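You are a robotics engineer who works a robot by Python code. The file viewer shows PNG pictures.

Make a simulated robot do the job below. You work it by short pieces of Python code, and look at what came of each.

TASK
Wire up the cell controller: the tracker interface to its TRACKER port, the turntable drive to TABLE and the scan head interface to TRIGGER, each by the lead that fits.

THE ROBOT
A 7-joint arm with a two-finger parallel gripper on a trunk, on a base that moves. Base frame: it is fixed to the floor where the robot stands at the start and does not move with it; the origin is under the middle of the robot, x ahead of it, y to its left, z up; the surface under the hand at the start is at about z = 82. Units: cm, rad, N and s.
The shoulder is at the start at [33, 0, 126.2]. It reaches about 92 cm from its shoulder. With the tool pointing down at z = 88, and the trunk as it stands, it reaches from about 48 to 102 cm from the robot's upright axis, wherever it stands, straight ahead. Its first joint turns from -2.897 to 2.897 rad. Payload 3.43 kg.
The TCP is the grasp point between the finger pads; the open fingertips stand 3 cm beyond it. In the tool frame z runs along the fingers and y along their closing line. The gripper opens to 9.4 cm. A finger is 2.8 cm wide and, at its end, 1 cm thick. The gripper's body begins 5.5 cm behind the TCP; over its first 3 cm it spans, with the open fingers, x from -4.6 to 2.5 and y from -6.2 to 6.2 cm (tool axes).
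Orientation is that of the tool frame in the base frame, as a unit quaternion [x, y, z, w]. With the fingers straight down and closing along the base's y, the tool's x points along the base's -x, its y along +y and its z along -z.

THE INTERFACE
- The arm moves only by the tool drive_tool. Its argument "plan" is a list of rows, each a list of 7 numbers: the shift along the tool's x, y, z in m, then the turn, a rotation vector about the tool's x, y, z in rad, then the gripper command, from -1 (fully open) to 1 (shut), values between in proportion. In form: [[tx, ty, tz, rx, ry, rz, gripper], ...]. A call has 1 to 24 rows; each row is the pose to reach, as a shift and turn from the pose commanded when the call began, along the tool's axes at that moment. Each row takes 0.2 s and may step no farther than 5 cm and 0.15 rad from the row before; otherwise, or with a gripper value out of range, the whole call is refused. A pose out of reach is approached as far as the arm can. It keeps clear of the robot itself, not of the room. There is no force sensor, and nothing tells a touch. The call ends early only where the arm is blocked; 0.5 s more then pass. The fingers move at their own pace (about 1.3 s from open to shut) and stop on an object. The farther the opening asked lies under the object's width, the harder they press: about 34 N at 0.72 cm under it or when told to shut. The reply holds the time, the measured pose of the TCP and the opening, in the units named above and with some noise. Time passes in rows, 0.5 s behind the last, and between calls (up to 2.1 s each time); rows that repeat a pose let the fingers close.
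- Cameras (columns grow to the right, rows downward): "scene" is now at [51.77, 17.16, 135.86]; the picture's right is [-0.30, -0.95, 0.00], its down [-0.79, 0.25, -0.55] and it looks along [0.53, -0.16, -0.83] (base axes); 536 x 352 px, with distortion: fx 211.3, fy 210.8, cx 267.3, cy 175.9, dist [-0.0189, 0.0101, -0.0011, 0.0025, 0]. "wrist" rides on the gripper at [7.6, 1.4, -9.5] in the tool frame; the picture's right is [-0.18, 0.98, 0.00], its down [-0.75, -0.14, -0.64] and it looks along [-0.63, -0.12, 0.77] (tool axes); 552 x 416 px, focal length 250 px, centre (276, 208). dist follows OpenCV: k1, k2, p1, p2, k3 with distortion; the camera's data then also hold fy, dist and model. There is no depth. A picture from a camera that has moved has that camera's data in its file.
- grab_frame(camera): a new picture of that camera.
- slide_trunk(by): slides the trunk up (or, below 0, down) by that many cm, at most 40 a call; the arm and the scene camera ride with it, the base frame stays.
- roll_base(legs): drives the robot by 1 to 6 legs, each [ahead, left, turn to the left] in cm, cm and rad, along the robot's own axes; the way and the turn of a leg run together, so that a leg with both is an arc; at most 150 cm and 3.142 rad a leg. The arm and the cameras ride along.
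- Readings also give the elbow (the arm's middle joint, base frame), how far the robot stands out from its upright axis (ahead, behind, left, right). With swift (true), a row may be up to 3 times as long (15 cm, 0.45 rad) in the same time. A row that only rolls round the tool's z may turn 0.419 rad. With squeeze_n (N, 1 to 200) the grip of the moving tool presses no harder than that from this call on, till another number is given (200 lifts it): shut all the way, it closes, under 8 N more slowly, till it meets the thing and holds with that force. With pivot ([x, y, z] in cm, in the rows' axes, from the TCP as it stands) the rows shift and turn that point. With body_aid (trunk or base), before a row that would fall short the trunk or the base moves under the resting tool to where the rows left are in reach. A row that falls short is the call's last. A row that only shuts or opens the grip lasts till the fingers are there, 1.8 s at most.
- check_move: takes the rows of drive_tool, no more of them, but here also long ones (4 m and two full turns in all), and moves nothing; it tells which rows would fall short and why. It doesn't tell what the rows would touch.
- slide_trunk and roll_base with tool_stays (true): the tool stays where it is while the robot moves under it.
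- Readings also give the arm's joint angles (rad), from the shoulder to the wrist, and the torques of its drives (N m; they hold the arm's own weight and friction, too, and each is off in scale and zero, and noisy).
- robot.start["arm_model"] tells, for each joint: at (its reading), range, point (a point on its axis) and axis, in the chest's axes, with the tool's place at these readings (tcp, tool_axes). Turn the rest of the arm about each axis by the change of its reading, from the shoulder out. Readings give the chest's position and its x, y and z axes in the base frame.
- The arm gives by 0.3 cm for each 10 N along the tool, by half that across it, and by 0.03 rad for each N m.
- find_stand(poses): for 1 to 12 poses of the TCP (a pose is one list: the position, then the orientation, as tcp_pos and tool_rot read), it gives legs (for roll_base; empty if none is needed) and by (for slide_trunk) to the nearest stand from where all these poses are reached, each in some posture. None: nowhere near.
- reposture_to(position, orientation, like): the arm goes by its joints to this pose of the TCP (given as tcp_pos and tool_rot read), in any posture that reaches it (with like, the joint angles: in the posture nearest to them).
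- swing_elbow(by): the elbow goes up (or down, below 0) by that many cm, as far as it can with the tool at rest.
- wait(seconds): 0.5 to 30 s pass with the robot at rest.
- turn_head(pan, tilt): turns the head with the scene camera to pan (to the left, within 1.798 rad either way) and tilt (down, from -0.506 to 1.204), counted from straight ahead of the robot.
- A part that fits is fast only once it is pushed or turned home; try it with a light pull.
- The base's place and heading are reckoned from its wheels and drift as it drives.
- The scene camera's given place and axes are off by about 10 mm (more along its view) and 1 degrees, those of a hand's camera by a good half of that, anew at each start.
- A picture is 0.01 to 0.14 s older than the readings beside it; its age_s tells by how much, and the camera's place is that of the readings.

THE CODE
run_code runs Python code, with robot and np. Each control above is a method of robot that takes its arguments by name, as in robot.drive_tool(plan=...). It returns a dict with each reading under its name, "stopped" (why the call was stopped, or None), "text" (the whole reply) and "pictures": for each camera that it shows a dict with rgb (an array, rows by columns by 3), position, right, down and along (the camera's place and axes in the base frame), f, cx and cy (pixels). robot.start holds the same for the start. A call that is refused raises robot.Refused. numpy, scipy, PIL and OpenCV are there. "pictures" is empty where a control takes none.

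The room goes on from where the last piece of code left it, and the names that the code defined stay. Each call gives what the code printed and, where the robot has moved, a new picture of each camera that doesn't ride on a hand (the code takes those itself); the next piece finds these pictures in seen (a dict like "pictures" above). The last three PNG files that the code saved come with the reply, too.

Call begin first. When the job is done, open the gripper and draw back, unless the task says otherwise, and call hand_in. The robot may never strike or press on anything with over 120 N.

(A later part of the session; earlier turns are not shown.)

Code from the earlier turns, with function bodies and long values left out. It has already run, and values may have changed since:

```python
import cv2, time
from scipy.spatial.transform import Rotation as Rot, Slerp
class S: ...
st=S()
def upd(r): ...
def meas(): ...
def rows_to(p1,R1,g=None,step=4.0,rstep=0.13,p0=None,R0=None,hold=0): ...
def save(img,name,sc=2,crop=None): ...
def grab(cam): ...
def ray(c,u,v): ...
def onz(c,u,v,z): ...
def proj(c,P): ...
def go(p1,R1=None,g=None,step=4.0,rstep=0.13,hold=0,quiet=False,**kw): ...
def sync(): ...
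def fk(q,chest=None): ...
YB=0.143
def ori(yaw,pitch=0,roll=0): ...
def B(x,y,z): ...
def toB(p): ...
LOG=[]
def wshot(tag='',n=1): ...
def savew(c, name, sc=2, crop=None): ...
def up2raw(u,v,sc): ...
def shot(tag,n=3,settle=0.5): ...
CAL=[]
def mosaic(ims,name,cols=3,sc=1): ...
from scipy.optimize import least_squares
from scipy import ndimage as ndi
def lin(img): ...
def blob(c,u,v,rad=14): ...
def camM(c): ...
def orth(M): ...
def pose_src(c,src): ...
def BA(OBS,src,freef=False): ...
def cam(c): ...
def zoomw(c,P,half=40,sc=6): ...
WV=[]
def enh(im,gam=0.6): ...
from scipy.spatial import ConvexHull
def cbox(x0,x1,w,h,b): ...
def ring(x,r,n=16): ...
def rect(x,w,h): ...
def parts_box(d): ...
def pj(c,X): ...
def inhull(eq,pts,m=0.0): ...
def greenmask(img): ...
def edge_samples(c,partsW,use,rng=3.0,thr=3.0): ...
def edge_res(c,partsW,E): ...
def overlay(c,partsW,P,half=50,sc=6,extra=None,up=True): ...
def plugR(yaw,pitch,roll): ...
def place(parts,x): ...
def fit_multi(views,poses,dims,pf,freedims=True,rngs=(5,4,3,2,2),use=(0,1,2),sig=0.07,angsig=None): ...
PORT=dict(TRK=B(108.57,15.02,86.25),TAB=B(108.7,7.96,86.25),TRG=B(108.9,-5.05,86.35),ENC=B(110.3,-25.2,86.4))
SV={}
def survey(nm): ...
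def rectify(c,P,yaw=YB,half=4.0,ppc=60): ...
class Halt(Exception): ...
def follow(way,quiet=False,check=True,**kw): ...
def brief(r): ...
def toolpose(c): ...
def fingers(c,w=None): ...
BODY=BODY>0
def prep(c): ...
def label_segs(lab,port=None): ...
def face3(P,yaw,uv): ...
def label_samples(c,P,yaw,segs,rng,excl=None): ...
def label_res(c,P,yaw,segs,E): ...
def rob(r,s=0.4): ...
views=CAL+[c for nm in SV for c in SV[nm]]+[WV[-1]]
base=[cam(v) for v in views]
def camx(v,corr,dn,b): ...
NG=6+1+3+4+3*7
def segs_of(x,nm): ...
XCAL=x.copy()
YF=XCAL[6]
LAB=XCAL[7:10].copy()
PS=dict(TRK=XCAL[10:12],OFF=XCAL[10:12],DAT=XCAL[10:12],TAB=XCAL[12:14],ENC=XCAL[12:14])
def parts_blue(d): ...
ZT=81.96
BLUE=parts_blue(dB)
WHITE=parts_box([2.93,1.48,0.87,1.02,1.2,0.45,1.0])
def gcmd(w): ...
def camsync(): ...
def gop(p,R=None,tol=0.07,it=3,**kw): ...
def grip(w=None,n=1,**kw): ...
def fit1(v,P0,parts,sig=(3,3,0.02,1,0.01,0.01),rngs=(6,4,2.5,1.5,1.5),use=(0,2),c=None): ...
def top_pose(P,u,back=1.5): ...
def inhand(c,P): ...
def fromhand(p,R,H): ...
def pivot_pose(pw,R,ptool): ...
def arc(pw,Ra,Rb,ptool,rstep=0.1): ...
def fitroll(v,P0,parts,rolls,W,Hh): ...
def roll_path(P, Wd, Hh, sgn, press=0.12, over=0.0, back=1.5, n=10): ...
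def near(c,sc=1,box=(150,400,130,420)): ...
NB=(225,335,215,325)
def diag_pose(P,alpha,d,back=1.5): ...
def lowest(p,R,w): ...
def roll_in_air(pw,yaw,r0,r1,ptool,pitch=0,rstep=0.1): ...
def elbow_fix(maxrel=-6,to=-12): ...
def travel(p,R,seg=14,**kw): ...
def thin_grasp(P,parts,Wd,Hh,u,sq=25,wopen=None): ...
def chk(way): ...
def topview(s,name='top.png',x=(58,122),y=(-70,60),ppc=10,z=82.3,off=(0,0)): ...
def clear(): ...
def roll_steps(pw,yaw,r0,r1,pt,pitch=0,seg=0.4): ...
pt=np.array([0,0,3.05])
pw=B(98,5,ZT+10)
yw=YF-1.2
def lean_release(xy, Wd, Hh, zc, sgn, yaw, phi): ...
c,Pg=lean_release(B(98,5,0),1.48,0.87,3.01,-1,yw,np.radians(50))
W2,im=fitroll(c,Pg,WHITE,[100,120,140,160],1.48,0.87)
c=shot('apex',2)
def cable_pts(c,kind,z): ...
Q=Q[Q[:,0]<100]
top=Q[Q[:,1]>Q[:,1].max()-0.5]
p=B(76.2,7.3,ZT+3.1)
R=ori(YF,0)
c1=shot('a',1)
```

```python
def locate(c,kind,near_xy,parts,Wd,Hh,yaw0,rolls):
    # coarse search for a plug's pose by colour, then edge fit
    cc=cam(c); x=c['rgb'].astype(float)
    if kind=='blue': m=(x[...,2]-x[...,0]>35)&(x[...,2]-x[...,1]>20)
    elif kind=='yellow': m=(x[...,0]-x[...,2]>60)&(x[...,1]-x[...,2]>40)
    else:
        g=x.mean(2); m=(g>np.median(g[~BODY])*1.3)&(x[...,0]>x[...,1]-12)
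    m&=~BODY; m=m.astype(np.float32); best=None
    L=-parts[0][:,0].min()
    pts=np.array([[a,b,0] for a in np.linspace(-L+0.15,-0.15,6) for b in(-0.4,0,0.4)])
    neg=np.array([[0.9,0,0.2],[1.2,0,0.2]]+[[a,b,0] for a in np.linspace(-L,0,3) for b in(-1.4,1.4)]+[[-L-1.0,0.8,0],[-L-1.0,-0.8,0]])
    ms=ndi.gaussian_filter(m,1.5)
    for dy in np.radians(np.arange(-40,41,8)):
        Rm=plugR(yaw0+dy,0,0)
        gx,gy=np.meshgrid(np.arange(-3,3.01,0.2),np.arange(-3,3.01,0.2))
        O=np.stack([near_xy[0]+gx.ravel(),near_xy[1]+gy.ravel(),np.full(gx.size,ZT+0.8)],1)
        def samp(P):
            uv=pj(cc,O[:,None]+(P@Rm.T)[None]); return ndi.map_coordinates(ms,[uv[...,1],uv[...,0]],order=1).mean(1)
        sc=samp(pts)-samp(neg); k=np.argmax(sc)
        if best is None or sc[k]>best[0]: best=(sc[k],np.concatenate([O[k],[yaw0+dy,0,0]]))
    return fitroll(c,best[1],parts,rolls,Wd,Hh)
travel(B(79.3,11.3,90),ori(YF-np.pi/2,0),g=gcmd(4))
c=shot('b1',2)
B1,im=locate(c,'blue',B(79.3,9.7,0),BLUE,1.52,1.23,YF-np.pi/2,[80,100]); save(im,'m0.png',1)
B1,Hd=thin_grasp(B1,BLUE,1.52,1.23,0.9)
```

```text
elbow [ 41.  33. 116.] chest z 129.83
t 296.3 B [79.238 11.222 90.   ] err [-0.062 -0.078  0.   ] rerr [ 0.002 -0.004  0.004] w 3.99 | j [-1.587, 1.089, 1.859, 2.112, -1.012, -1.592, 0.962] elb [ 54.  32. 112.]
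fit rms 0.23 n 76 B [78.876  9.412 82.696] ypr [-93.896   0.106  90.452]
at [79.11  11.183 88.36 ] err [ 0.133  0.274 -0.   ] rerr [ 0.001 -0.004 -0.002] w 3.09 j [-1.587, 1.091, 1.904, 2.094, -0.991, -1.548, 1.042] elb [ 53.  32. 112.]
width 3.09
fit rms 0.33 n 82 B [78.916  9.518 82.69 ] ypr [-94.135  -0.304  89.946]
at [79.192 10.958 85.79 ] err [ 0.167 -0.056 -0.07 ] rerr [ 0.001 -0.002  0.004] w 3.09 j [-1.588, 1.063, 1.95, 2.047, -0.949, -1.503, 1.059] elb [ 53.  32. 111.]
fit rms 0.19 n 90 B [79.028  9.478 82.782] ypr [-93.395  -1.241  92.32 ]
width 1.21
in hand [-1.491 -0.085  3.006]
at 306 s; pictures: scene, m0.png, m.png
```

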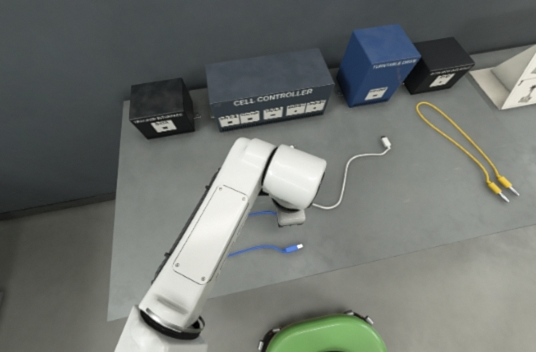

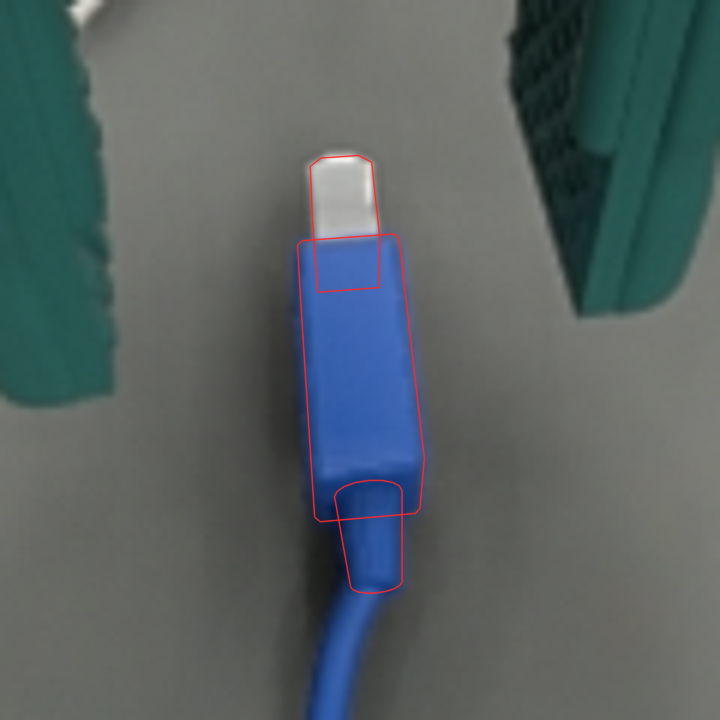

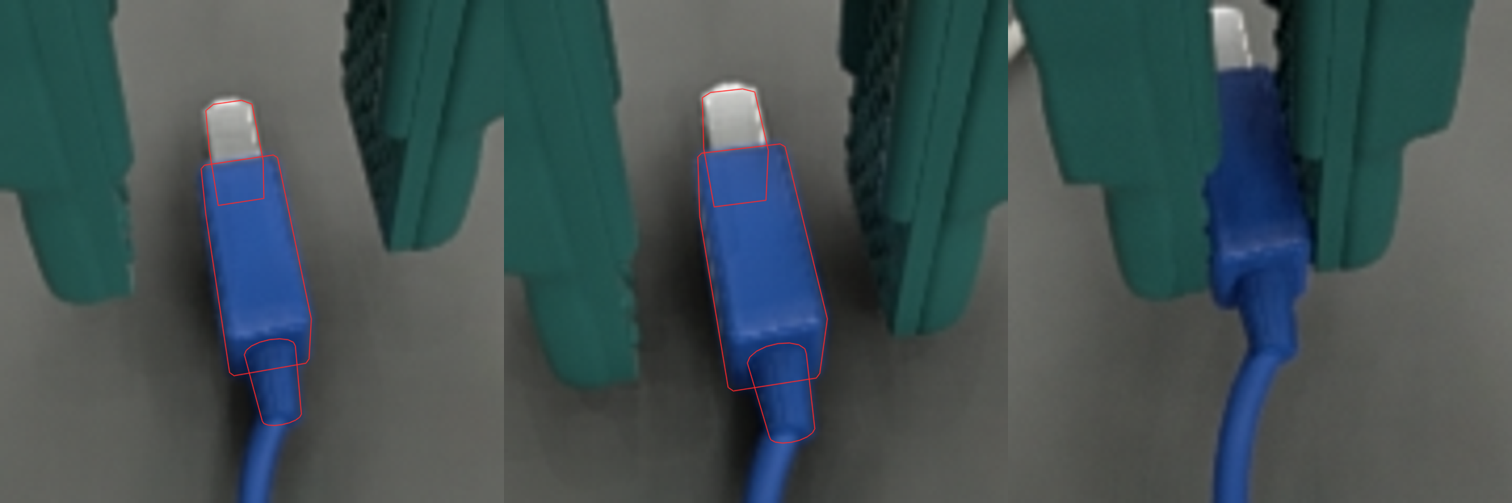

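```python
pt=np.array([0,0,3.0])
def sweep(keys,pt,step=2.0,rstep=0.1):
    # keys: (xyz of the plug, yaw, pitch, roll)
    for a,b in zip(keys[:-1],keys[1:]):
        n=max(1,int(np.ceil(max(np.linalg.norm(b[0]-a[0])/step,np.linalg.norm(np.subtract(b[1:],a[1:]))/rstep))))
        way=[pivot_pose(a[0]+(b[0]-a[0])*t,ori(*(np.array(a[1:])+t*np.subtract(b[1:],a[1:]))),pt) for t in np.arange(1,n+1)/n]
        for i in range(0,n,5):
            follow(way[i:i+5],quiet=True); e,w=clear()
            if e[2]<101: upd(robot.swing_elbow(by=7)); e,w=clear()
            if e[2]<95 or w[2]<90: raise Halt('arm low')
            elbow_fix(-8,-14)
rad=np.radians
keys=[(B(79.2,11,ZT+3.8),YF-rad(94),0,0),(B(82,13,ZT+3.2),YF-rad(50),0,-rad(15)),(B(85,15,ZT+3.5),YF-rad(20),0,-rad(62)),(B(87,18,ZT+3.5),YF+rad(20),0,-rad(62))]
sweep(keys,pt)
c,Pg=lean_release(B(87,18,0),1.52,1.23,3.0,+1,YF+rad(20),rad(52))
B1,im=locate(c,'blue',Pg,BLUE,1.52,1.23,Pg[3],[0,20,40,60,80]); save(im,'m.png',1); savew(c,'w.png',2)
```

```text
elbow [ 56.  31. 109.] wrist [ 84.  13. 109.] lowest [ 3.1 10.8] j [-1.522, 1.011, 1.778, 1.916, -1.08, -1.686, 0.733]
   elbow [ 56.  29. 108.] wrist [ 87.  17. 108.] lowest [2.7 9.8] j [-1.508, 0.946, 1.686, 1.773, -1.155, -1.738, 0.539]
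   elbow [ 59.  29. 108.] wrist [ 91.  26. 104.] lowest [2.3 6.2] j [-1.415, 0.965, 1.651, 1.368, -1.545, -1.751, 0.559]
   elbow [ 61.  26. 106.] wrist [91. 34. 97.] lowest [1.9 1.9] j [-1.337, 0.86, 1.525, 0.944, -1.799, -1.885, 0.639]
   elbow [ 53.  25. 102.] wrist [83. 37. 96.] lowest [1.9 1.9] j [-1.627, 0.728, 1.48, 1.134, -1.789, -1.656, 0.351]
   elbow [ 50.  23. 101.] wrist [79. 37. 97.] lowest [2.  1.9] j [-1.766, 0.674, 1.506, 1.239, -1.765, -1.543, 0.234]
   elbow [ 49.  30. 108.] wrist [79. 37. 96.] lowest [1.9 1.8] j [-1.735, 0.983, 1.957, 1.281, -2.234, -1.22, 0.368]
lowest (np.float64(-0.1974104519207458), np.float64(1.599985202622051))
   elbow [ 49.  32. 111.] wrist [ 80.  35. 100.] lowest [2.3 4. ] j [-1.723, 1.087, 1.997, 1.408, -2.128, -1.096, 0.225]
at [86.02  20.374 85.856] err [-0.058 -0.04  -0.003] rerr [-0.003  0.     0.002] w 1.21 j [-1.716, 1.056, 1.995, 1.361, -2.124, -1.108, 0.255] elb [ 49.  32. 110.]
width 1.66
fit rms 0.55 n 32 B [86.97  16.422 82.79 ] ypr [ 56.287   1.168 -19.394]
at 325 s; pictures: scene, m.png, w.png
```

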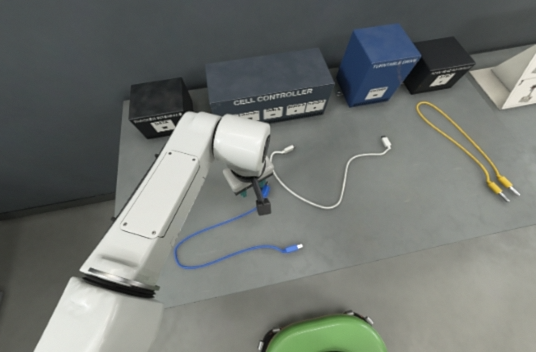

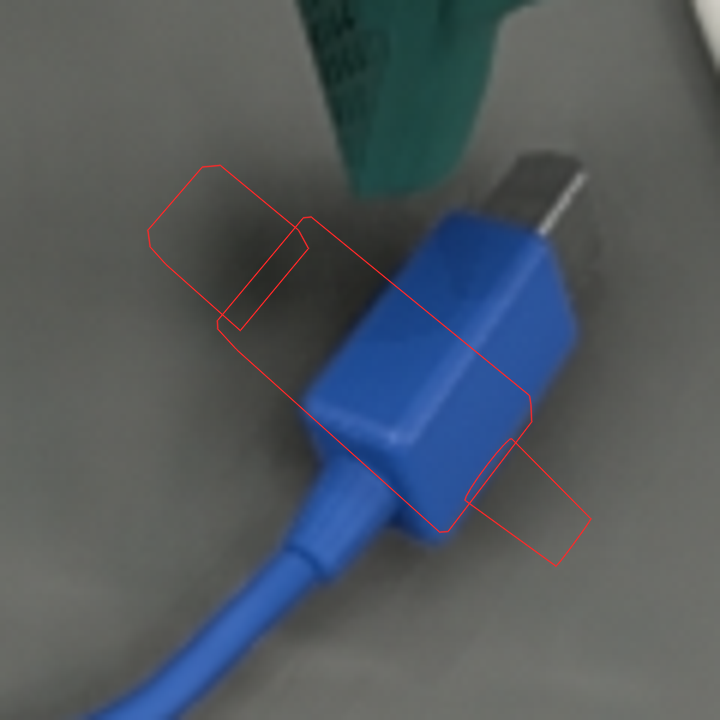

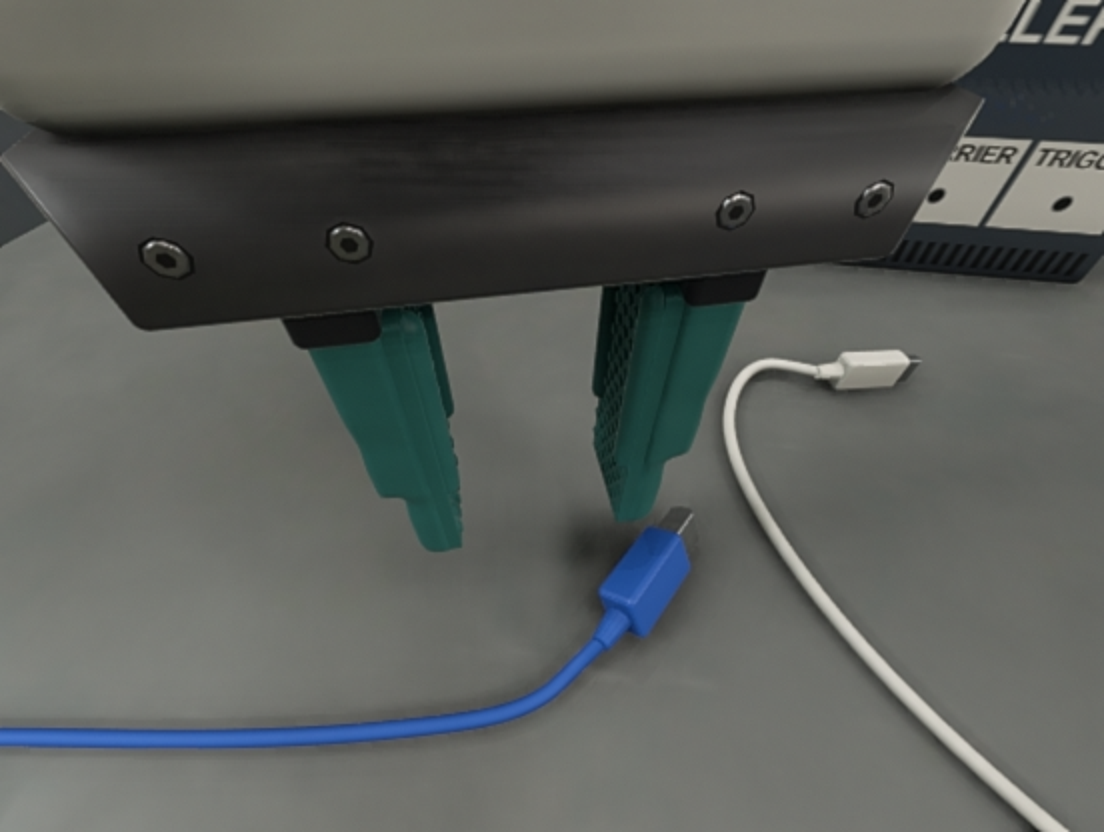

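```python
def guess(c,front,rear,sc=2):
    cc=cam(c); a=onz(cc,*up2raw(*front,sc),ZT+0.85); b=onz(cc,*up2raw(*rear,sc),ZT+0.85)
    return np.concatenate([a,[np.arctan2(*(a-b)[[1,0]]),0,0]])
Pg=guess(c,(672,546),(622,616)); print(toB(Pg[:3]),np.degrees(Pg[3]-YB))
B1,im=fitroll(c,Pg,BLUE,[-30,0,30,60,90],1.52,1.23)
p,R=top_pose(B1,0.9); go(p+[0,0,3],R,quiet=True); c=shot('b1',2)
B1,im2=fitroll(c,B1,BLUE,[-30,0,30,60,90],1.52,1.23); mosaic([im,im2],'m.png',2)
```

```text
[87.57  13.713 82.81 ] -28.72471009915988
fit rms 0.16 n 83 B [87.499 13.828 82.93 ] ypr [-28.149  -2.022  59.495]
fit rms 0.15 n 75 B [87.734 13.725 82.917] ypr [-28.124  -1.28   60.988]
at 327 s; pictures: scene, m.png
```

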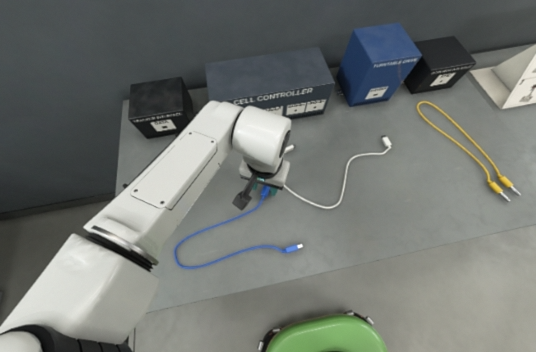

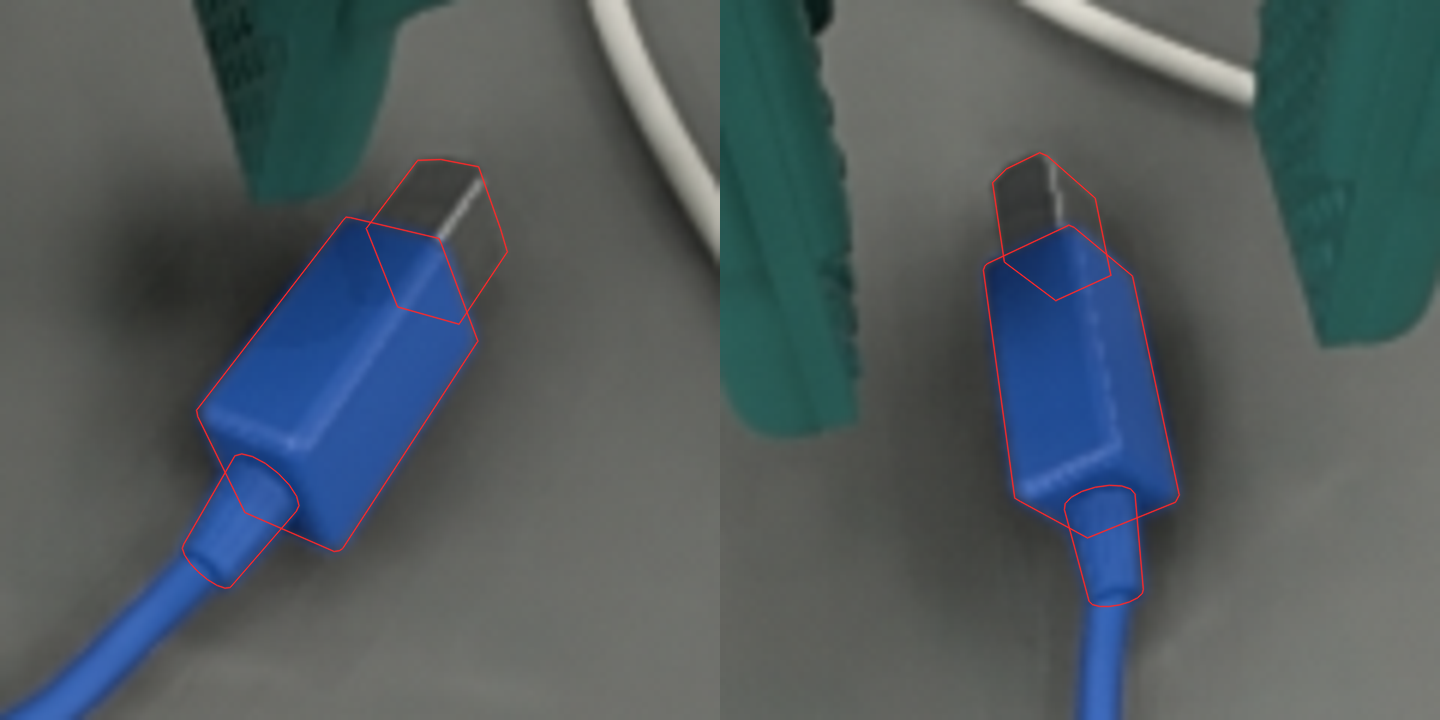

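```python
def finger_roll(P,parts,Wd,Hh,sgn=1,kind='blue',press=0.1):
    pts,R=roll_path(P,Wd,Hh,sgn,press=press)
    go(pts[0]+[0,0,2],R,g=1,quiet=True); grip()
    gop(pts[0]+[0,0,0.6],R,step=1.5)
    ims=[]
    go(pts[0],step=0.3,quiet=True); ims.append(near(shot('r',1,0),box=NB))
    for a,b in((1,5),(5,10)):
        follow([(p,R) for p in pts[a:b]],quiet=True); ims.append(near(shot('r',1,0),box=NB)); print(toB(meas()[0]-st.p),st.last['joint torques'])
    upd(robot.wait(seconds=2))
    go(st.p+[0,0,0.9],step=0.15,quiet=True); ims.append(near(shot('r',1,0),box=NB))
    go(st.p+[0,0,2],step=0.5,quiet=True)
    grip(4); c=shot('after',2)
    Pg=P.copy(); Pg[:2]+=0.5*sgn*np.array([-np.sin(P[3]),np.cos(P[3])])
    P,im=locate(c,kind,Pg,parts,Wd,Hh,P[3],[0,20,40,60,80] if sgn>0 else [0,-20,-40,-60,-80])
    mosaic(ims,'m0.png',4,3); save(im,'m.png',1)
    return P,c
B1,c=finger_roll(B1,BLUE,1.52,1.23)
```

```text
width 0.0
at [86.411 14.274 87.364] err [ 0.072 -0.024 -0.023] rerr [ 0.006  0.005 -0.   ] w 0.0 j [-1.349, 1.293, 1.948, 1.815, -1.194, -1.295, -0.084] elb [ 62.  33. 118.]
[-0.026  0.001  0.167] [-1.05, 17.18, -7.49, 1.44, -0.77, 0.42, 0.14]
[-0.001 -0.065  0.163] [-1.11, 19.88, -8.62, 0.25, -0.6, 0.08, 0.23]
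width 3.99
fit rms 0.24 n 78 B [87.554 13.577 82.927] ypr [-30.825  -0.789  61.182]
at 342 s; pictures: scene, m0.png, m.png
```

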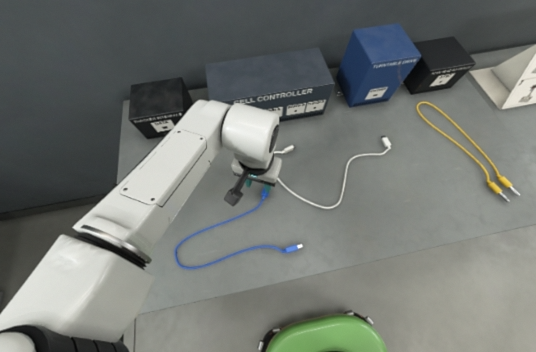

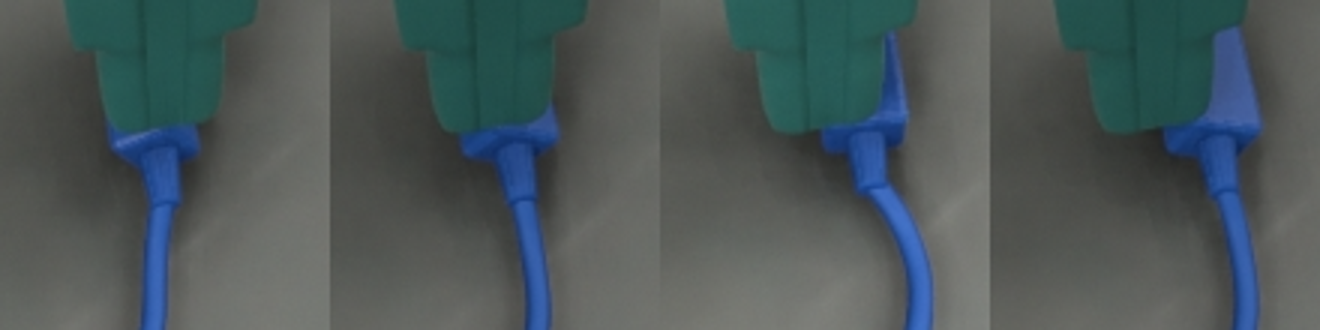

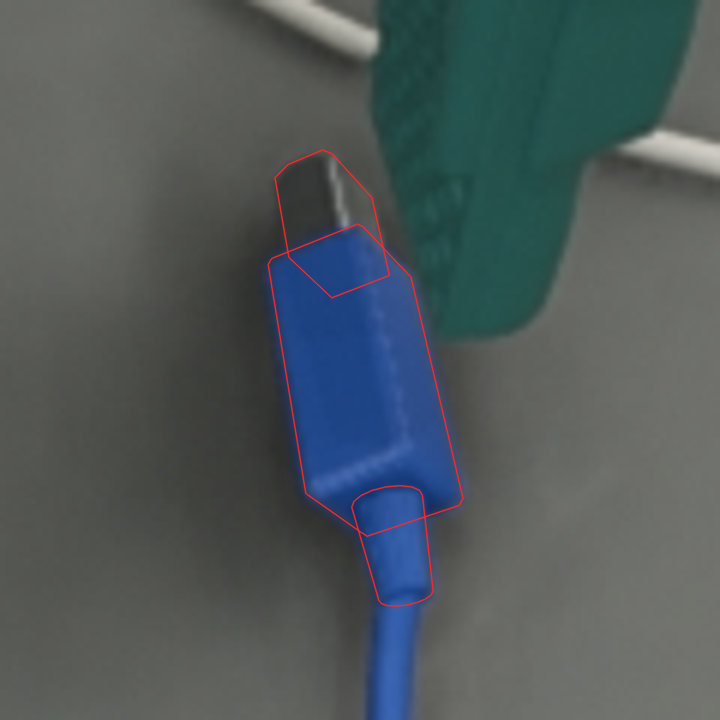

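```python
def onface(c,uv,P,sc):
    o,d=ray(cam(c),*up2raw(*uv,sc)); n=np.array([np.cos(YF),np.sin(YF),0]); return o+d*((P-o)@n)/(d@n)
print('controller top',toB(onface(CAL[0],(1183,381),PORT['TRG'],2.5)),'tracker top',toB(onface(WV[-1],(622,350),PORT['DAT'],2)))
def tipgeom(th): return 3*np.sin(th)-1.4*np.cos(th),3*np.cos(th)+1.4*np.sin(th),3*np.sin(th)+1.4*np.cos(th)
def wide_pose(P,alpha,d,th,front):
    xh=np.array([np.cos(P[3]),np.sin(P[3]),0]); lf=np.array([-np.sin(P[3]),np.cos(P[3]),0])
    v=lf*np.sin(alpha)-np.array([0,0,np.cos(alpha)])
    c=P[:3].copy(); c[2]-=2.5*np.sin(P[4])
    return c-front*xh+(d-tipgeom(th)[1])*v, ori(P[3],th,alpha)
TH=rad(15); FR=2.4; al=rad(21)
p,R=wide_pose(B1,al,0.22,TH,FR); print(lowest(p,R,2.4),tipgeom(TH))
gop(p+[0,0,1.8],R,g=gcmd(2.6),step=1.5); grip(2.6)
c=shot('d1',2); B1,im0=fitroll(c,B1,BLUE,[61],1.52,1.23)
p,R=wide_pose(B1,al,0.22,TH,FR)
gop(p+R.apply([0,0,-0.5]),R,step=0.7); grip(2.3); gop(p,R,step=0.3)
c=shot('d2',2); B1,im1=fitroll(c,B1,BLUE,[61],1.52,1.23); Hd=inhand(c,B1)
print('in hand',Hd[0],'vs want',R.inv().apply(B1[:3]-wide_pose(B1,al,0.22,TH,FR)[0]))
grip(squeeze_n=5,n=8)
c=shot('d3',2); B1g,im2=fitroll(c,B1,BLUE,[61],1.52,1.23)
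mosaic([im0,im1,im2],'m.png',3,0.75)
```

```text
controller top [108.875  -8.497  94.729] tracker top [110.219  32.804  91.613]
(np.float64(0.00789932394167181), np.float64(5.973676573205509)) (np.float64(-0.5758390214971334), np.float64(3.260124142010734), np.float64(2.1287532921122576))
at [84.842 13.855 87.648] err [-0.093 -0.016  0.048] rerr [-0.001 -0.001  0.003] w 2.6 j [-1.489, 1.281, 2.051, 2.164, -0.611, -1.222, -0.342] elb [ 57.  35. 118.]
width 2.6
fit rms 0.18 n 67 B [87.669 13.569 82.99 ] ypr [-31.471  -2.787  57.35 ]
at [84.738 13.806 86.343] err [-0.115 -0.007 -0.058] rerr [0.002 0.002 0.004] w 2.6 j [-1.489, 1.265, 2.073, 2.14, -0.588, -1.199, -0.333] elb [ 57.  34. 117.]
width 2.32
at [85.037 13.915 85.814] err [-0.016  0.023 -0.136] rerr [-0.001 -0.003  0.003] w 2.32 j [-1.475, 1.272, 2.08, 2.128, -0.586, -1.182, -0.346] elb [ 57.  34. 117.]
fit rms 0.36 n 61 B [87.529 13.546 82.932] ypr [-31.203  -2.361  57.503]
in hand [-1.42  -0.132  3.531] vs want [-1.501 -0.026  3.653]
width 1.94
fit rms 0.56 n 55 B [87.735 13.656 83.046] ypr [-29.929  -3.75   47.877]
at 354 s; pictures: scene, m.png
```

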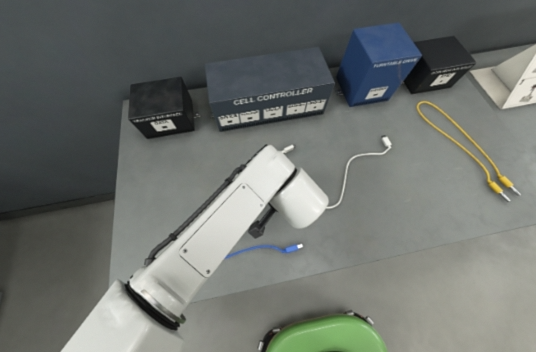

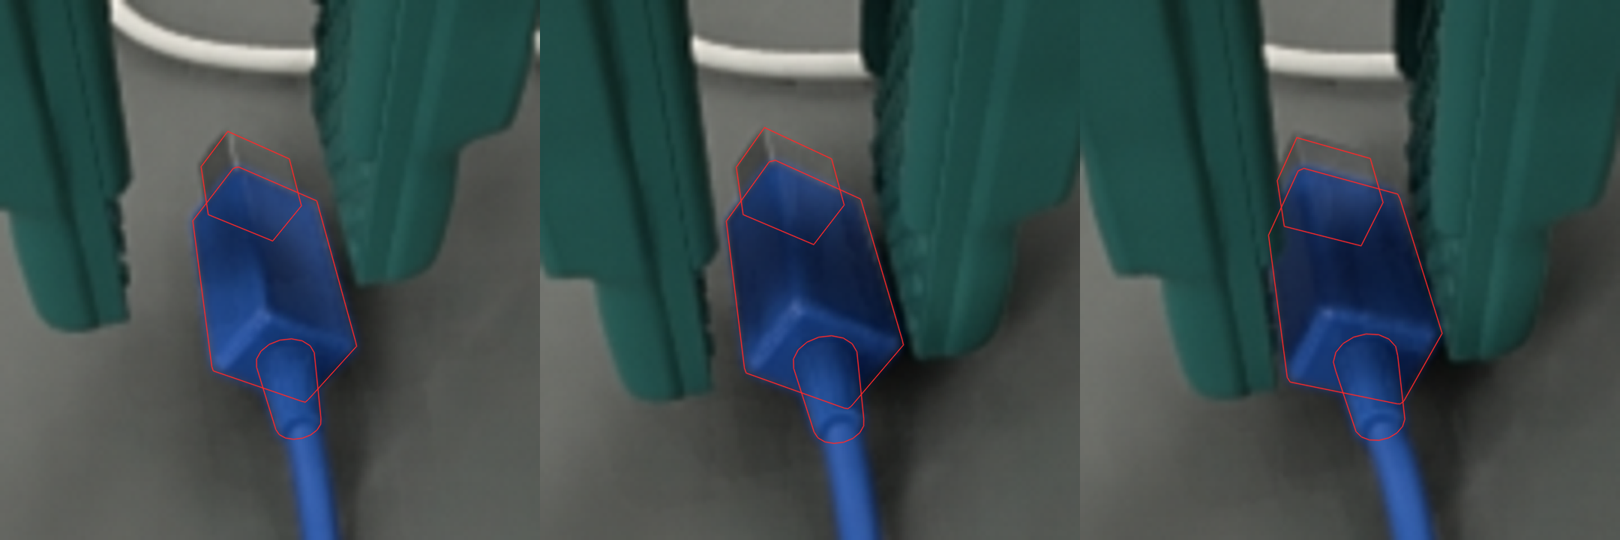

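```python
def flat_way(D,yaw,Wd,Hh,states,th,front,ov,zmin=0.07):
    xh=np.array([np.cos(yaw),np.sin(yaw),0]); lf=np.array([-np.sin(yaw),np.cos(yaw),0]); up=np.array([0,0,1.]); way=[]
    for al,ro in states:
        y=lf*np.cos(ro)+up*np.sin(ro); z=-lf*np.sin(ro)+up*np.cos(ro)
        c=D+y*Wd/2+z*Hh/2; A=D+y*Wd; v=lf*np.sin(al)-up*np.cos(al)
        p=c-front*xh+((A-c)@v+ov-tipgeom(th)[1])*v; R=ori(yaw,th,al)
        lo=lowest(p,R,Wd*np.cos(ro-al)+Hh*np.sin(ro-al))[0]+0.35*abs(np.sin(al))
        if lo<zmin: p=p+up*(zmin-lo)
        way.append((p,R))
    return way
yaw=(st.R.inv()*Rot.identity()).inv().apply([0,1,0]); yaw=np.arctan2(-yaw[0],yaw[1]); print(np.degrees(yaw-YB))
lf=np.array([-np.sin(yaw),np.cos(yaw),0]); xh=np.array([np.cos(yaw),np.sin(yaw),0]); v=lf*np.sin(al)-np.array([0,0,np.cos(al)])
ctr=st.p+FR*xh+(tipgeom(TH)[1]-0.3)*v; ro=rad(46)
D=ctr-(lf*np.cos(ro))*0.76+lf*np.sin(ro)*0.615; D[2]=ZT
states=[(rad(a),rad(a+25)) for a in(21,16,11,5,0)]+[(0,rad(r)) for r in(20,15,10,5,0)]
way=flat_way(D,yaw,1.52,1.23,states,TH,FR,0.1)
print(toB(st.p)); print(np.array([toB(p) for p,R in way]))
ims=[]
for a,b in((0,3),(3,5),(5,7),(7,10)):
    follow(way[a:b],quiet=True); c=shot('f',1); ims.append(near(c,box=NB)); print(st.last['width'],toB(toolpose(c)[0]-st.p),st.last['joint torques'])
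mosaic(ims,'m.png',4,3.5)
```

```text
-31.470999162359938
[85.053 13.892 85.95 ]
[[85.06  13.903 85.664]
 [85.231 14.182 85.733]
 [85.404 14.464 85.774]
 [85.613 14.806 85.785]
 [85.786 15.09  85.763]
 [85.826 15.154 85.64 ]
 [85.863 15.215 85.514]
 [85.898 15.271 85.384]
 [85.93  15.324 85.29 ]
 [85.959 15.372 85.29 ]]
1.93 [0.056 0.152 0.215] [-1.49, 17.0, -7.98, 2.36, -0.59, 0.41, 0.15]
1.93 [ 0.172 -0.001 -0.095] [-1.58, 18.25, -8.58, 2.04, -0.8, 0.44, 0.08]
1.58 [0.078 0.086 0.04 ] [-1.06, 18.65, -8.35, 2.35, -0.78, 0.48, 0.15]
1.58 [0.124 0.043 0.09 ] [-1.96, 18.29, -7.47, 0.33, -0.5, 0.25, 0.08]
at 360 s; pictures: scene, m.png
```

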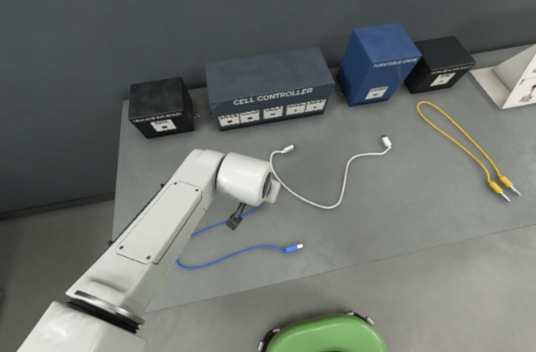

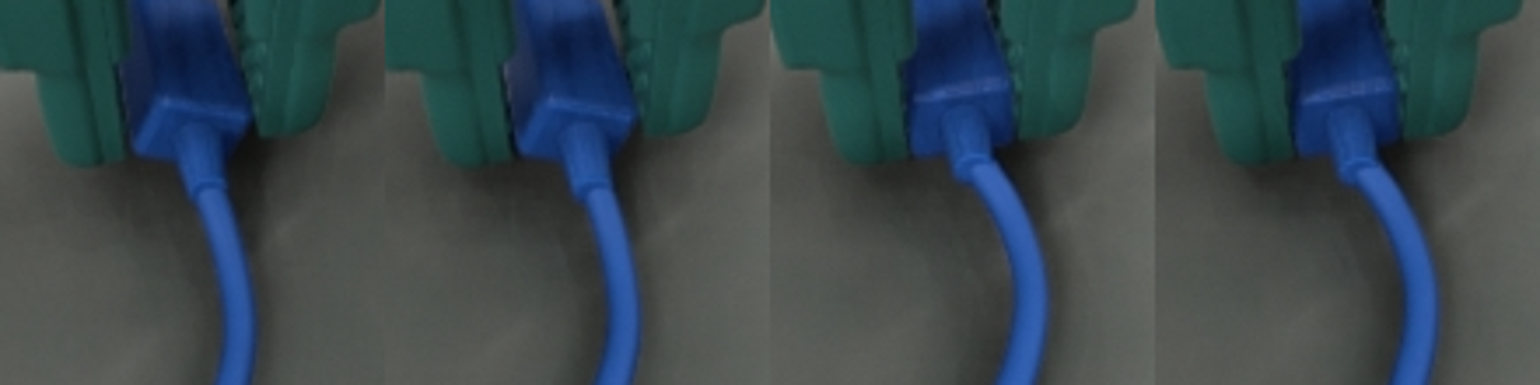

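```python
grip(squeeze_n=200,n=4)
c=shot('h1',4); p,R=toolpose(c)
P0=np.concatenate([p+FR*xh,[yaw,0,0]]); P0[2]=ZT+0.615
Pf,im0=fit1(c,P0,BLUE,sig=(.5,.5,.05,.03,.02,.03),rngs=(5,3,2,1.5),use=(0,1,2))
Hd=inhand(c,Pf); print(Hd[0],np.degrees(Hd[1].as_euler('ZYX')))
go(st.p+[0,0,3.8],step=1,quiet=True)
c=shot('h2',4)
Pf2,im1=fit1(c,fromhand(*toolpose(c),Hd),BLUE,sig=(.1,.1,.1,.03,.03,.03),rngs=(3,2,1.5),use=(0,1,2))
H2=inhand(c,Pf2); print(H2[0],np.degrees(H2[1].as_euler('ZYX')))
mosaic([im0,im1],'m.png',2)
```

```text
width 1.49
fit rms 0.43 n 52 B [88.061 14.291 82.534] ypr [-30.922  -2.779   0.634]
[-1.53   0.014  3.33 ] [ 179.752  -18.123 -179.319]
fit rms 0.52 n 50 B [87.931 14.171 86.278] ypr [-31.417  -3.488   0.601]
[-1.53   0.006  3.336] [-179.846  -18.885 -179.492]
at 363 s; pictures: scene, m.png
```

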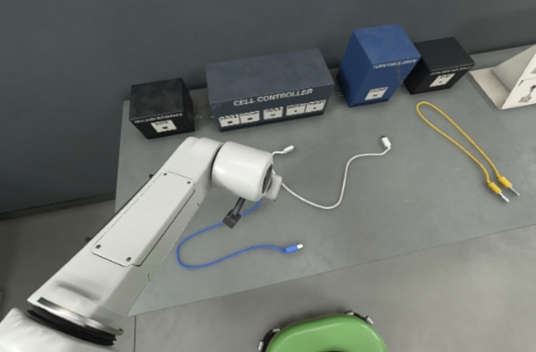

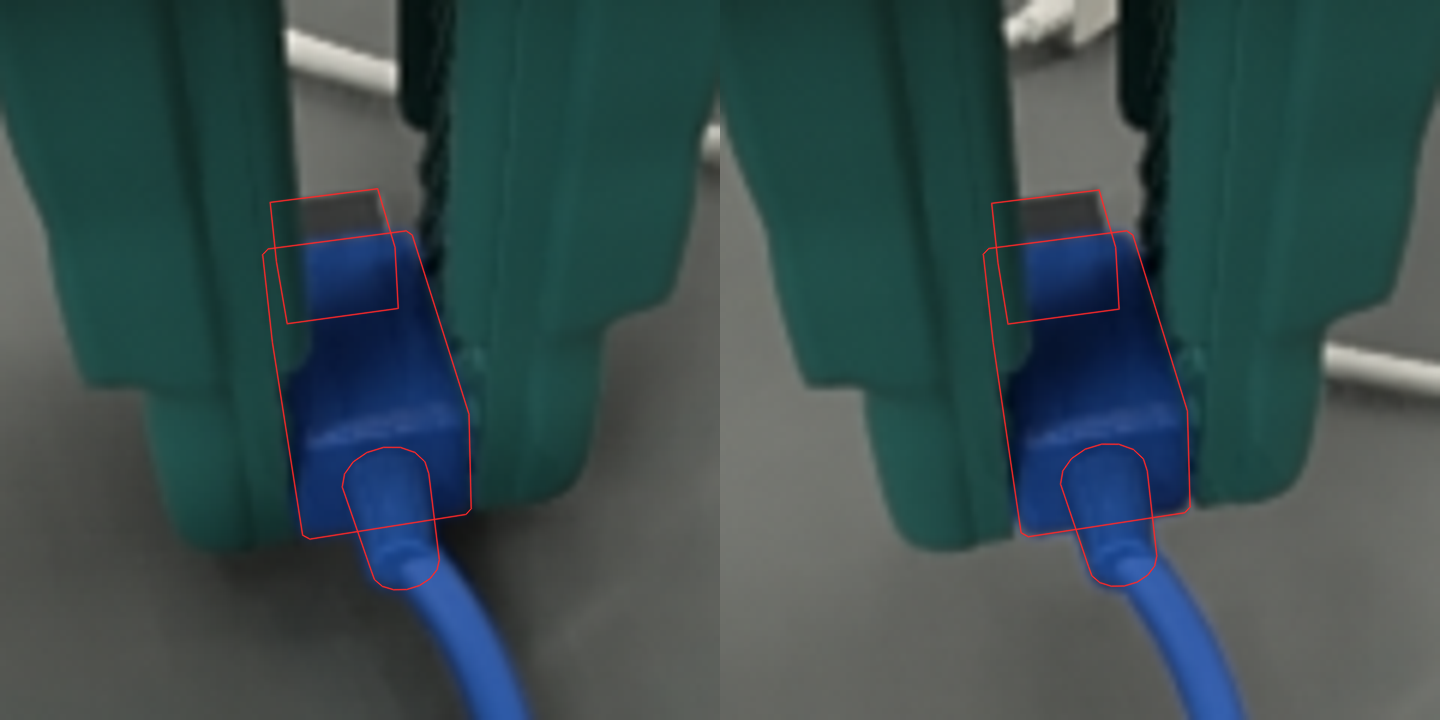

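```python
NF=np.array([np.cos(YF),np.sin(YF),0]); TF=np.array([-np.sin(YF),np.cos(YF),0]); UP=np.array([0,0,1.])
def F(v): return np.array([v@NF,v@TF,v[2]])
def tool_for(front,Hd,dy=0,dp=0,dr=0):
    R=Rot.from_matrix(plugR(YF+dy,dp,dr))*Hd[1].inv(); return np.array(front)-R.apply(Hd[0]),R
NEIGH=dict(TRK=['OFF','TRK','TAB'],TAB=['TRK','TAB','BAR'],TRG=['BAR','TRG','TAB'],ENC=['ENC'],DAT=['DAT'],SYN=['SYN'])
def fit_port(v,nm,excl=None,P0=None,rngs=(7,3,2),useport=False):
    c=cam(v); d=np.zeros(3) if P0 is None else P0-PORT[nm]
    for rng in rngs:
        EE=[]
        for n2 in NEIGH[nm]:
            sg=label_segs(LAB,PS.get(n2) if useport else None); E=label_samples(c,PORT[n2]+d,YF,sg,rng,excl)
            if E is not None: EE.append((n2,sg,E))
        def rr(d): return np.concatenate([label_res(c,PORT[n2]+d,YF,sg,E) for n2,sg,E in EE])
        d=least_squares(lambda d:np.concatenate([rob(rr(d),0.3),d/5]),d).x
    r=rr(d); return PORT[nm]+d,np.sqrt(np.median(r**2)),len(r)
def look(nm,Hd,parts,n=3,refit=True,half=70,sc=6,tag=''):
    v=shot('ins',n); c=cam(v); Pp=fromhand(*toolpose(v),Hd)
    ex=[ConvexHull(pj(c,V)).equations for V in place(parts,Pp)]
    P,rms,k=fit_port(v,nm,ex)
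    ln=parts[1][:,0].max(); tip=Pp[:3]+ln*plugR(*Pp[3:])[:,0]
    print('%s label rms %.2f n %d drift'%(tag,rms,k),F(P-PORT[nm]),'| tip-port',F(tip-P),'ypr',np.degrees(Pp[3:]-[YF,0,0]).round(1),'w',st.last['width'],'tq',st.last['joint torques'])
    ex=[face3(P,YF,label_segs(LAB)[:,0])]
    if nm in PS: ex.append(face3(P,YF,label_segs(LAB,PS[nm])[4:,1][[0,1,2,3]][[0,1,2,3]]))
    else:
        a=np.linspace(0,2*np.pi,24); ex.append(face3(P,YF,0.38*np.stack([np.cos(a),np.sin(a)],1)))
    im=overlay(c,place(parts,Pp),tip,half,sc,extra=ex)
    return v,P,Pp,tip,im
HB=(Hd[0].copy(),Hd[1]); 
print(np.degrees(tool_for(PORT['DAT'],HB)[1].as_euler('ZYX')))
p,R=tool_for(PORT['DAT']-NF*12+UP*3-TF*8,HB); travel(p,R,step=2.5)
p,R=tool_for(PORT['DAT']-NF*(1.34+2.0),HB); go(p-NF*3+UP,R,step=2.5,quiet=True); gop(p,R,step=1.5)
v,P,Pp,tip,im=look('DAT',HB,BLUE); save(im,'m.png',1); savew(v,'w.png',2)
```

```text
[-170.949   18.125 -179.364]
elbow [ 54.  34. 116.] chest z 129.53
t 366.3 B [95.809 31.861 92.13 ] err [0.066 0.005 0.046] rerr [-0.004 -0.002  0.003] w 1.49 | j [-1.499, 1.213, 1.637, 1.44, -1.243, -1.145, 0.017] elb [ 57.  34. 116.]
at [104.279  39.919  89.126] err [ 0.002 -0.071  0.042] rerr [-0.003 -0.002  0.003] w 1.49 j [-1.18, 1.183, 1.475, 0.766, -1.379, -1.07, 0.431] elb [ 67.  30. 116.]
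Traceback (most recent call last):
  File "code55", line 20, in look
    P,rms,k=fit_port(v,nm,ex)
            ~~~~~~~~^^^^^^^^^
  File "code55", line 15, in fit_port
    d=least_squares(lambda d:np.concatenate([rob(rr(d),0.3),d/5]),d).x
      ~~~~~~~~~~~~~^^^^^^^^^^^^^^^^^^^^^^^^^^^^^^^^^^^^^^^^^^^^^^^^^
  File "code55", line 15, in <lambda>
    d=least_squares(lambda d:np.concatenate([rob(rr(d),0.3),d/5]),d).x
                                                 ~~^^^
  File "code55", line 14, in rr
    def rr(d): return np.concatenate([label_res(c,PORT[n2]+d,YF,sg,E) for n2,sg,E in EE])
                      ~~~~~~~~~~~~~~^^^^^^^^^^^^^^^^^^^^^^^^^^^^^^^^^^^^^^^^^^^^^^^^^^^^^
ValueError: need at least one array to concatenate
at 370 s; pictures: scene
```

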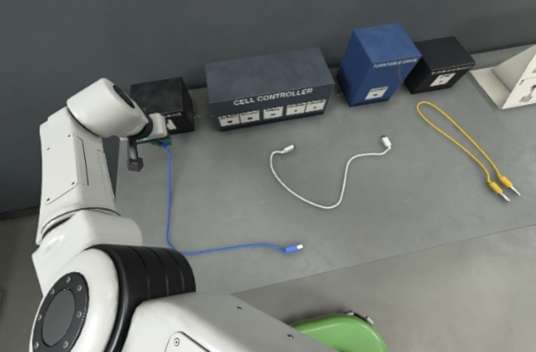

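```python
v=LOG[-1]; c=cam(v); Pp=fromhand(*toolpose(v),HB)
save(overlay(c,place(BLUE,Pp),Pp[:3],100,5,extra=[face3(PORT['DAT'],YF,label_segs(LAB)[:,0])]),'m.png',1)
```

```text
at 370 s; pictures: m.png
```

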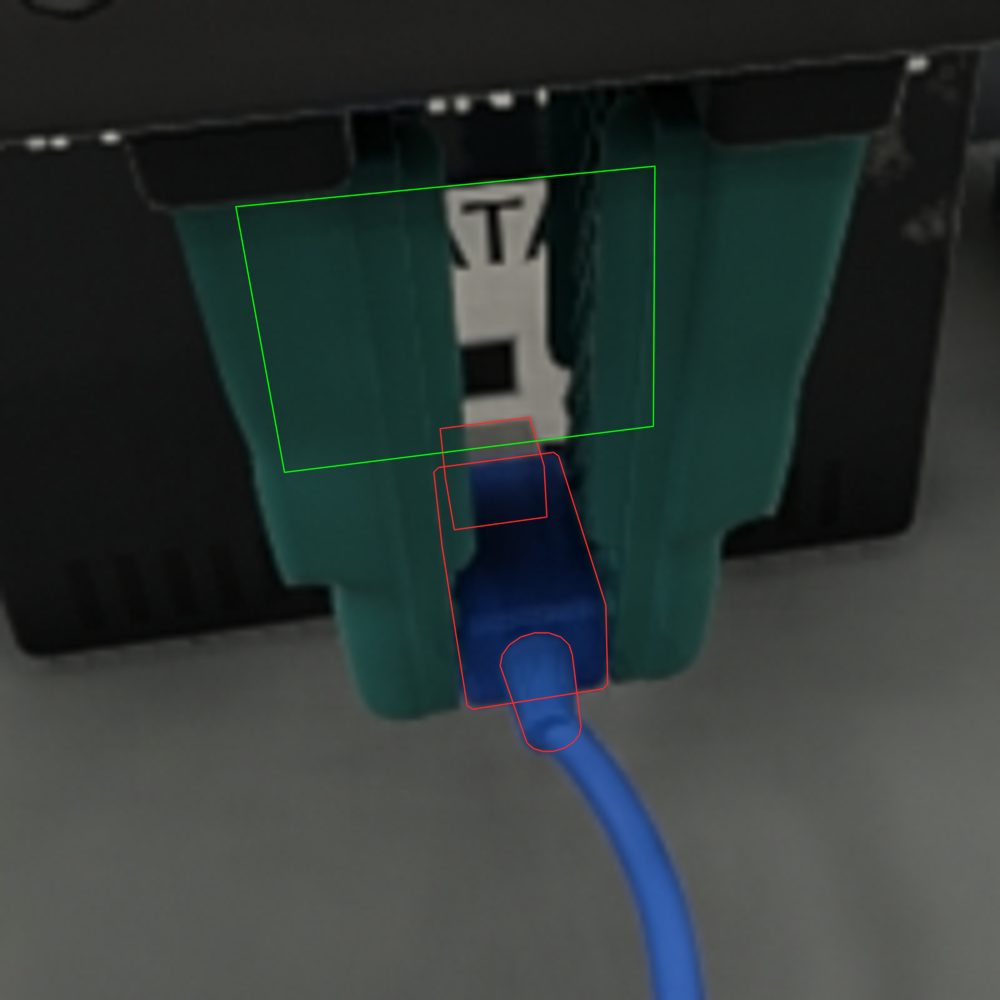

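```python
TPL={}; PPC=40; TH_=9.0
def grid(P):
    a=(np.arange(int(2*TH_*PPC))+.5)/PPC-TH_
    return P[None,None]+a[None,:,None]*TF+a[:,None,None]*UP, a
def make_tpl(nm,cams):
    X,a=grid(PORT[nm]); acc=0; ws=0
    for c in cams:
        prep(c); uv=pj(c,X).astype(np.float32)
        g=cv2.remap(c['rgb'].astype(np.float32).mean(2),uv[...,0],uv[...,1],cv2.INTER_CUBIC)
        ok=cv2.remap((~c['gm2']).astype(np.float32),uv[...,0],uv[...,1],cv2.INTER_LINEAR,borderValue=0)>0.99
        lab=(abs(a[None,:])<2.6)&(a[:,None]>-1.2)&(a[:,None]<1.2)&ok
        g=g/np.percentile(g[lab],75); acc=acc+g*ok; ws=ws+ok
    valid=(ws>0)&(a[:,None]>-4.2)&(a[:,None]<3.6)
    if nm in('DAT','ENC','SYN'): valid&=abs(a[None,:])<6.3
    if nm=='TRG': valid&=a[None,:]>-3.3
    TPL[nm]=(acc/np.maximum(ws,1),valid)
for nm in ['TRK','TAB','TRG','ENC','DAT']:
    cams=[camx(v,XCAL[:6],XCAL[NG+6*vi:NG+6*vi+6],base[vi]) for vi,v in enumerate(views) if any(v is s_ for s_ in SV[nm])]
    make_tpl(nm,cams)
def fmask(c):
    x=ndi.gaussian_filter(c['rgb'].astype(float),(0.7,0.7,0))
    g=(x[...,1]-x[...,0]>0.25*x[...,1]+1)&(x[...,1]>=x[...,2]-1)
    g=ndi.binary_opening(g,iterations=1); g=ndi.binary_fill_holes(ndi.binary_closing(g,iterations=2))
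    cable=(x[...,2]-x[...,0]>25)&(x[...,2]-x[...,1]>20) if c.get('maskblue',True) else np.zeros_like(g)
    cable|=(x[...,0]-x[...,2]>55)
    return ndi.binary_dilation(g|cable,iterations=3)|BODY
def fit_port(v,nm,excl=None,P0=None,dsig=0.08):
    c=cam(v); c['maskblue']=nm!='ENC'; T,valid=TPL[nm]; d=np.zeros(3) if P0 is None else F(P0-PORT[nm]); d0=d.copy()
    m=~fmask(c); vv,uu=np.nonzero(m); keep=np.ones(len(uu),bool)
    for e in (excl or []): keep&=~inhull(e,np.stack([uu,vv],1),2.5)
    uu,vv=uu[keep],vv[keep]
    Dr=np.outer((uu-c['cx'])/c['f'],c['right'])+np.outer((vv-c['cy'])/c['f'],c['down'])+c['along']
    Dr=np.stack([Dr@NF,Dr@TF,Dr[:,2]],1); o=F(c['position']-PORT[nm]); I=c['rgb'].astype(float).mean(2)[vv,uu]
    def coords(d,Dr):
        t=(d[0]-o[0])/Dr[:,0]; return [((o[2]+t*Dr[:,2]-d[2])+TH_)*PPC-.5,((o[1]+t*Dr[:,1]-d[1])+TH_)*PPC-.5]
    k=(Dr[:,0]>0.1)&(ndi.map_coordinates(ndi.binary_erosion(valid,iterations=10).astype(float),coords(d,Dr),order=0)>0.5)
    Dr,I,uu,vv=Dr[k],I[k],uu[k],vv[k]
    best=None
    for dy in np.arange(-0.4,0.41,0.05):
        for dz in np.arange(-0.4,0.41,0.05):
            dd=d0+[0,dy,dz]; t=ndi.map_coordinates(T,coords(dd,Dr[::2]),order=1); s_=np.corrcoef(t,I[::2])[0,1]
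            if best is None or s_>best[0]: best=(s_,dd)
    d=best[1]; t=ndi.map_coordinates(T,coords(d,Dr),order=1); ga=np.polyfit(t,I,1)
    un=(uu-uu.mean())/50; vn=(vv-vv.mean())/50
    def rr(x): return ndi.map_coordinates(T,coords(x[:3],Dr),order=1)*x[3]*(1+x[5]*un+x[6]*vn)+x[4]-I
    s=least_squares(lambda x:np.concatenate([rob(rr(x)/12,0.7),[(x[0]-d0[0])/dsig]]),np.concatenate([d,ga,[0,0]]),x_scale=[.02,.02,.02,5,5,.05,.05],diff_step=None)
    d=s.x[:3]
    return PORT[nm]+d[0]*NF+d[1]*TF+d[2]*UP,np.sqrt(np.mean(rr(s.x)**2)),len(I)
v,P,Pp,tip,im=look('DAT',HB,BLUE,half=50,sc=9); save(im,'m.png',1)
save(np.stack([np.clip(TPL['DAT'][0]*200*TPL['DAT'][1],0,255).astype(np.uint8)[::-1,::-1]]*3,-1),'t.png',0.6)
```

```text
label rms 4.21 n 4349 drift [-0.071 -0.074 -0.004] | tip-port [-1.931  0.028  0.05 ] ypr [ 0.2  0.1 -0.2] w 1.49 tq [-1.76, 27.81, -7.21, 1.5, -1.12, 0.49, 0.1]
at 370 s; pictures: scene, m.png, t.png
```

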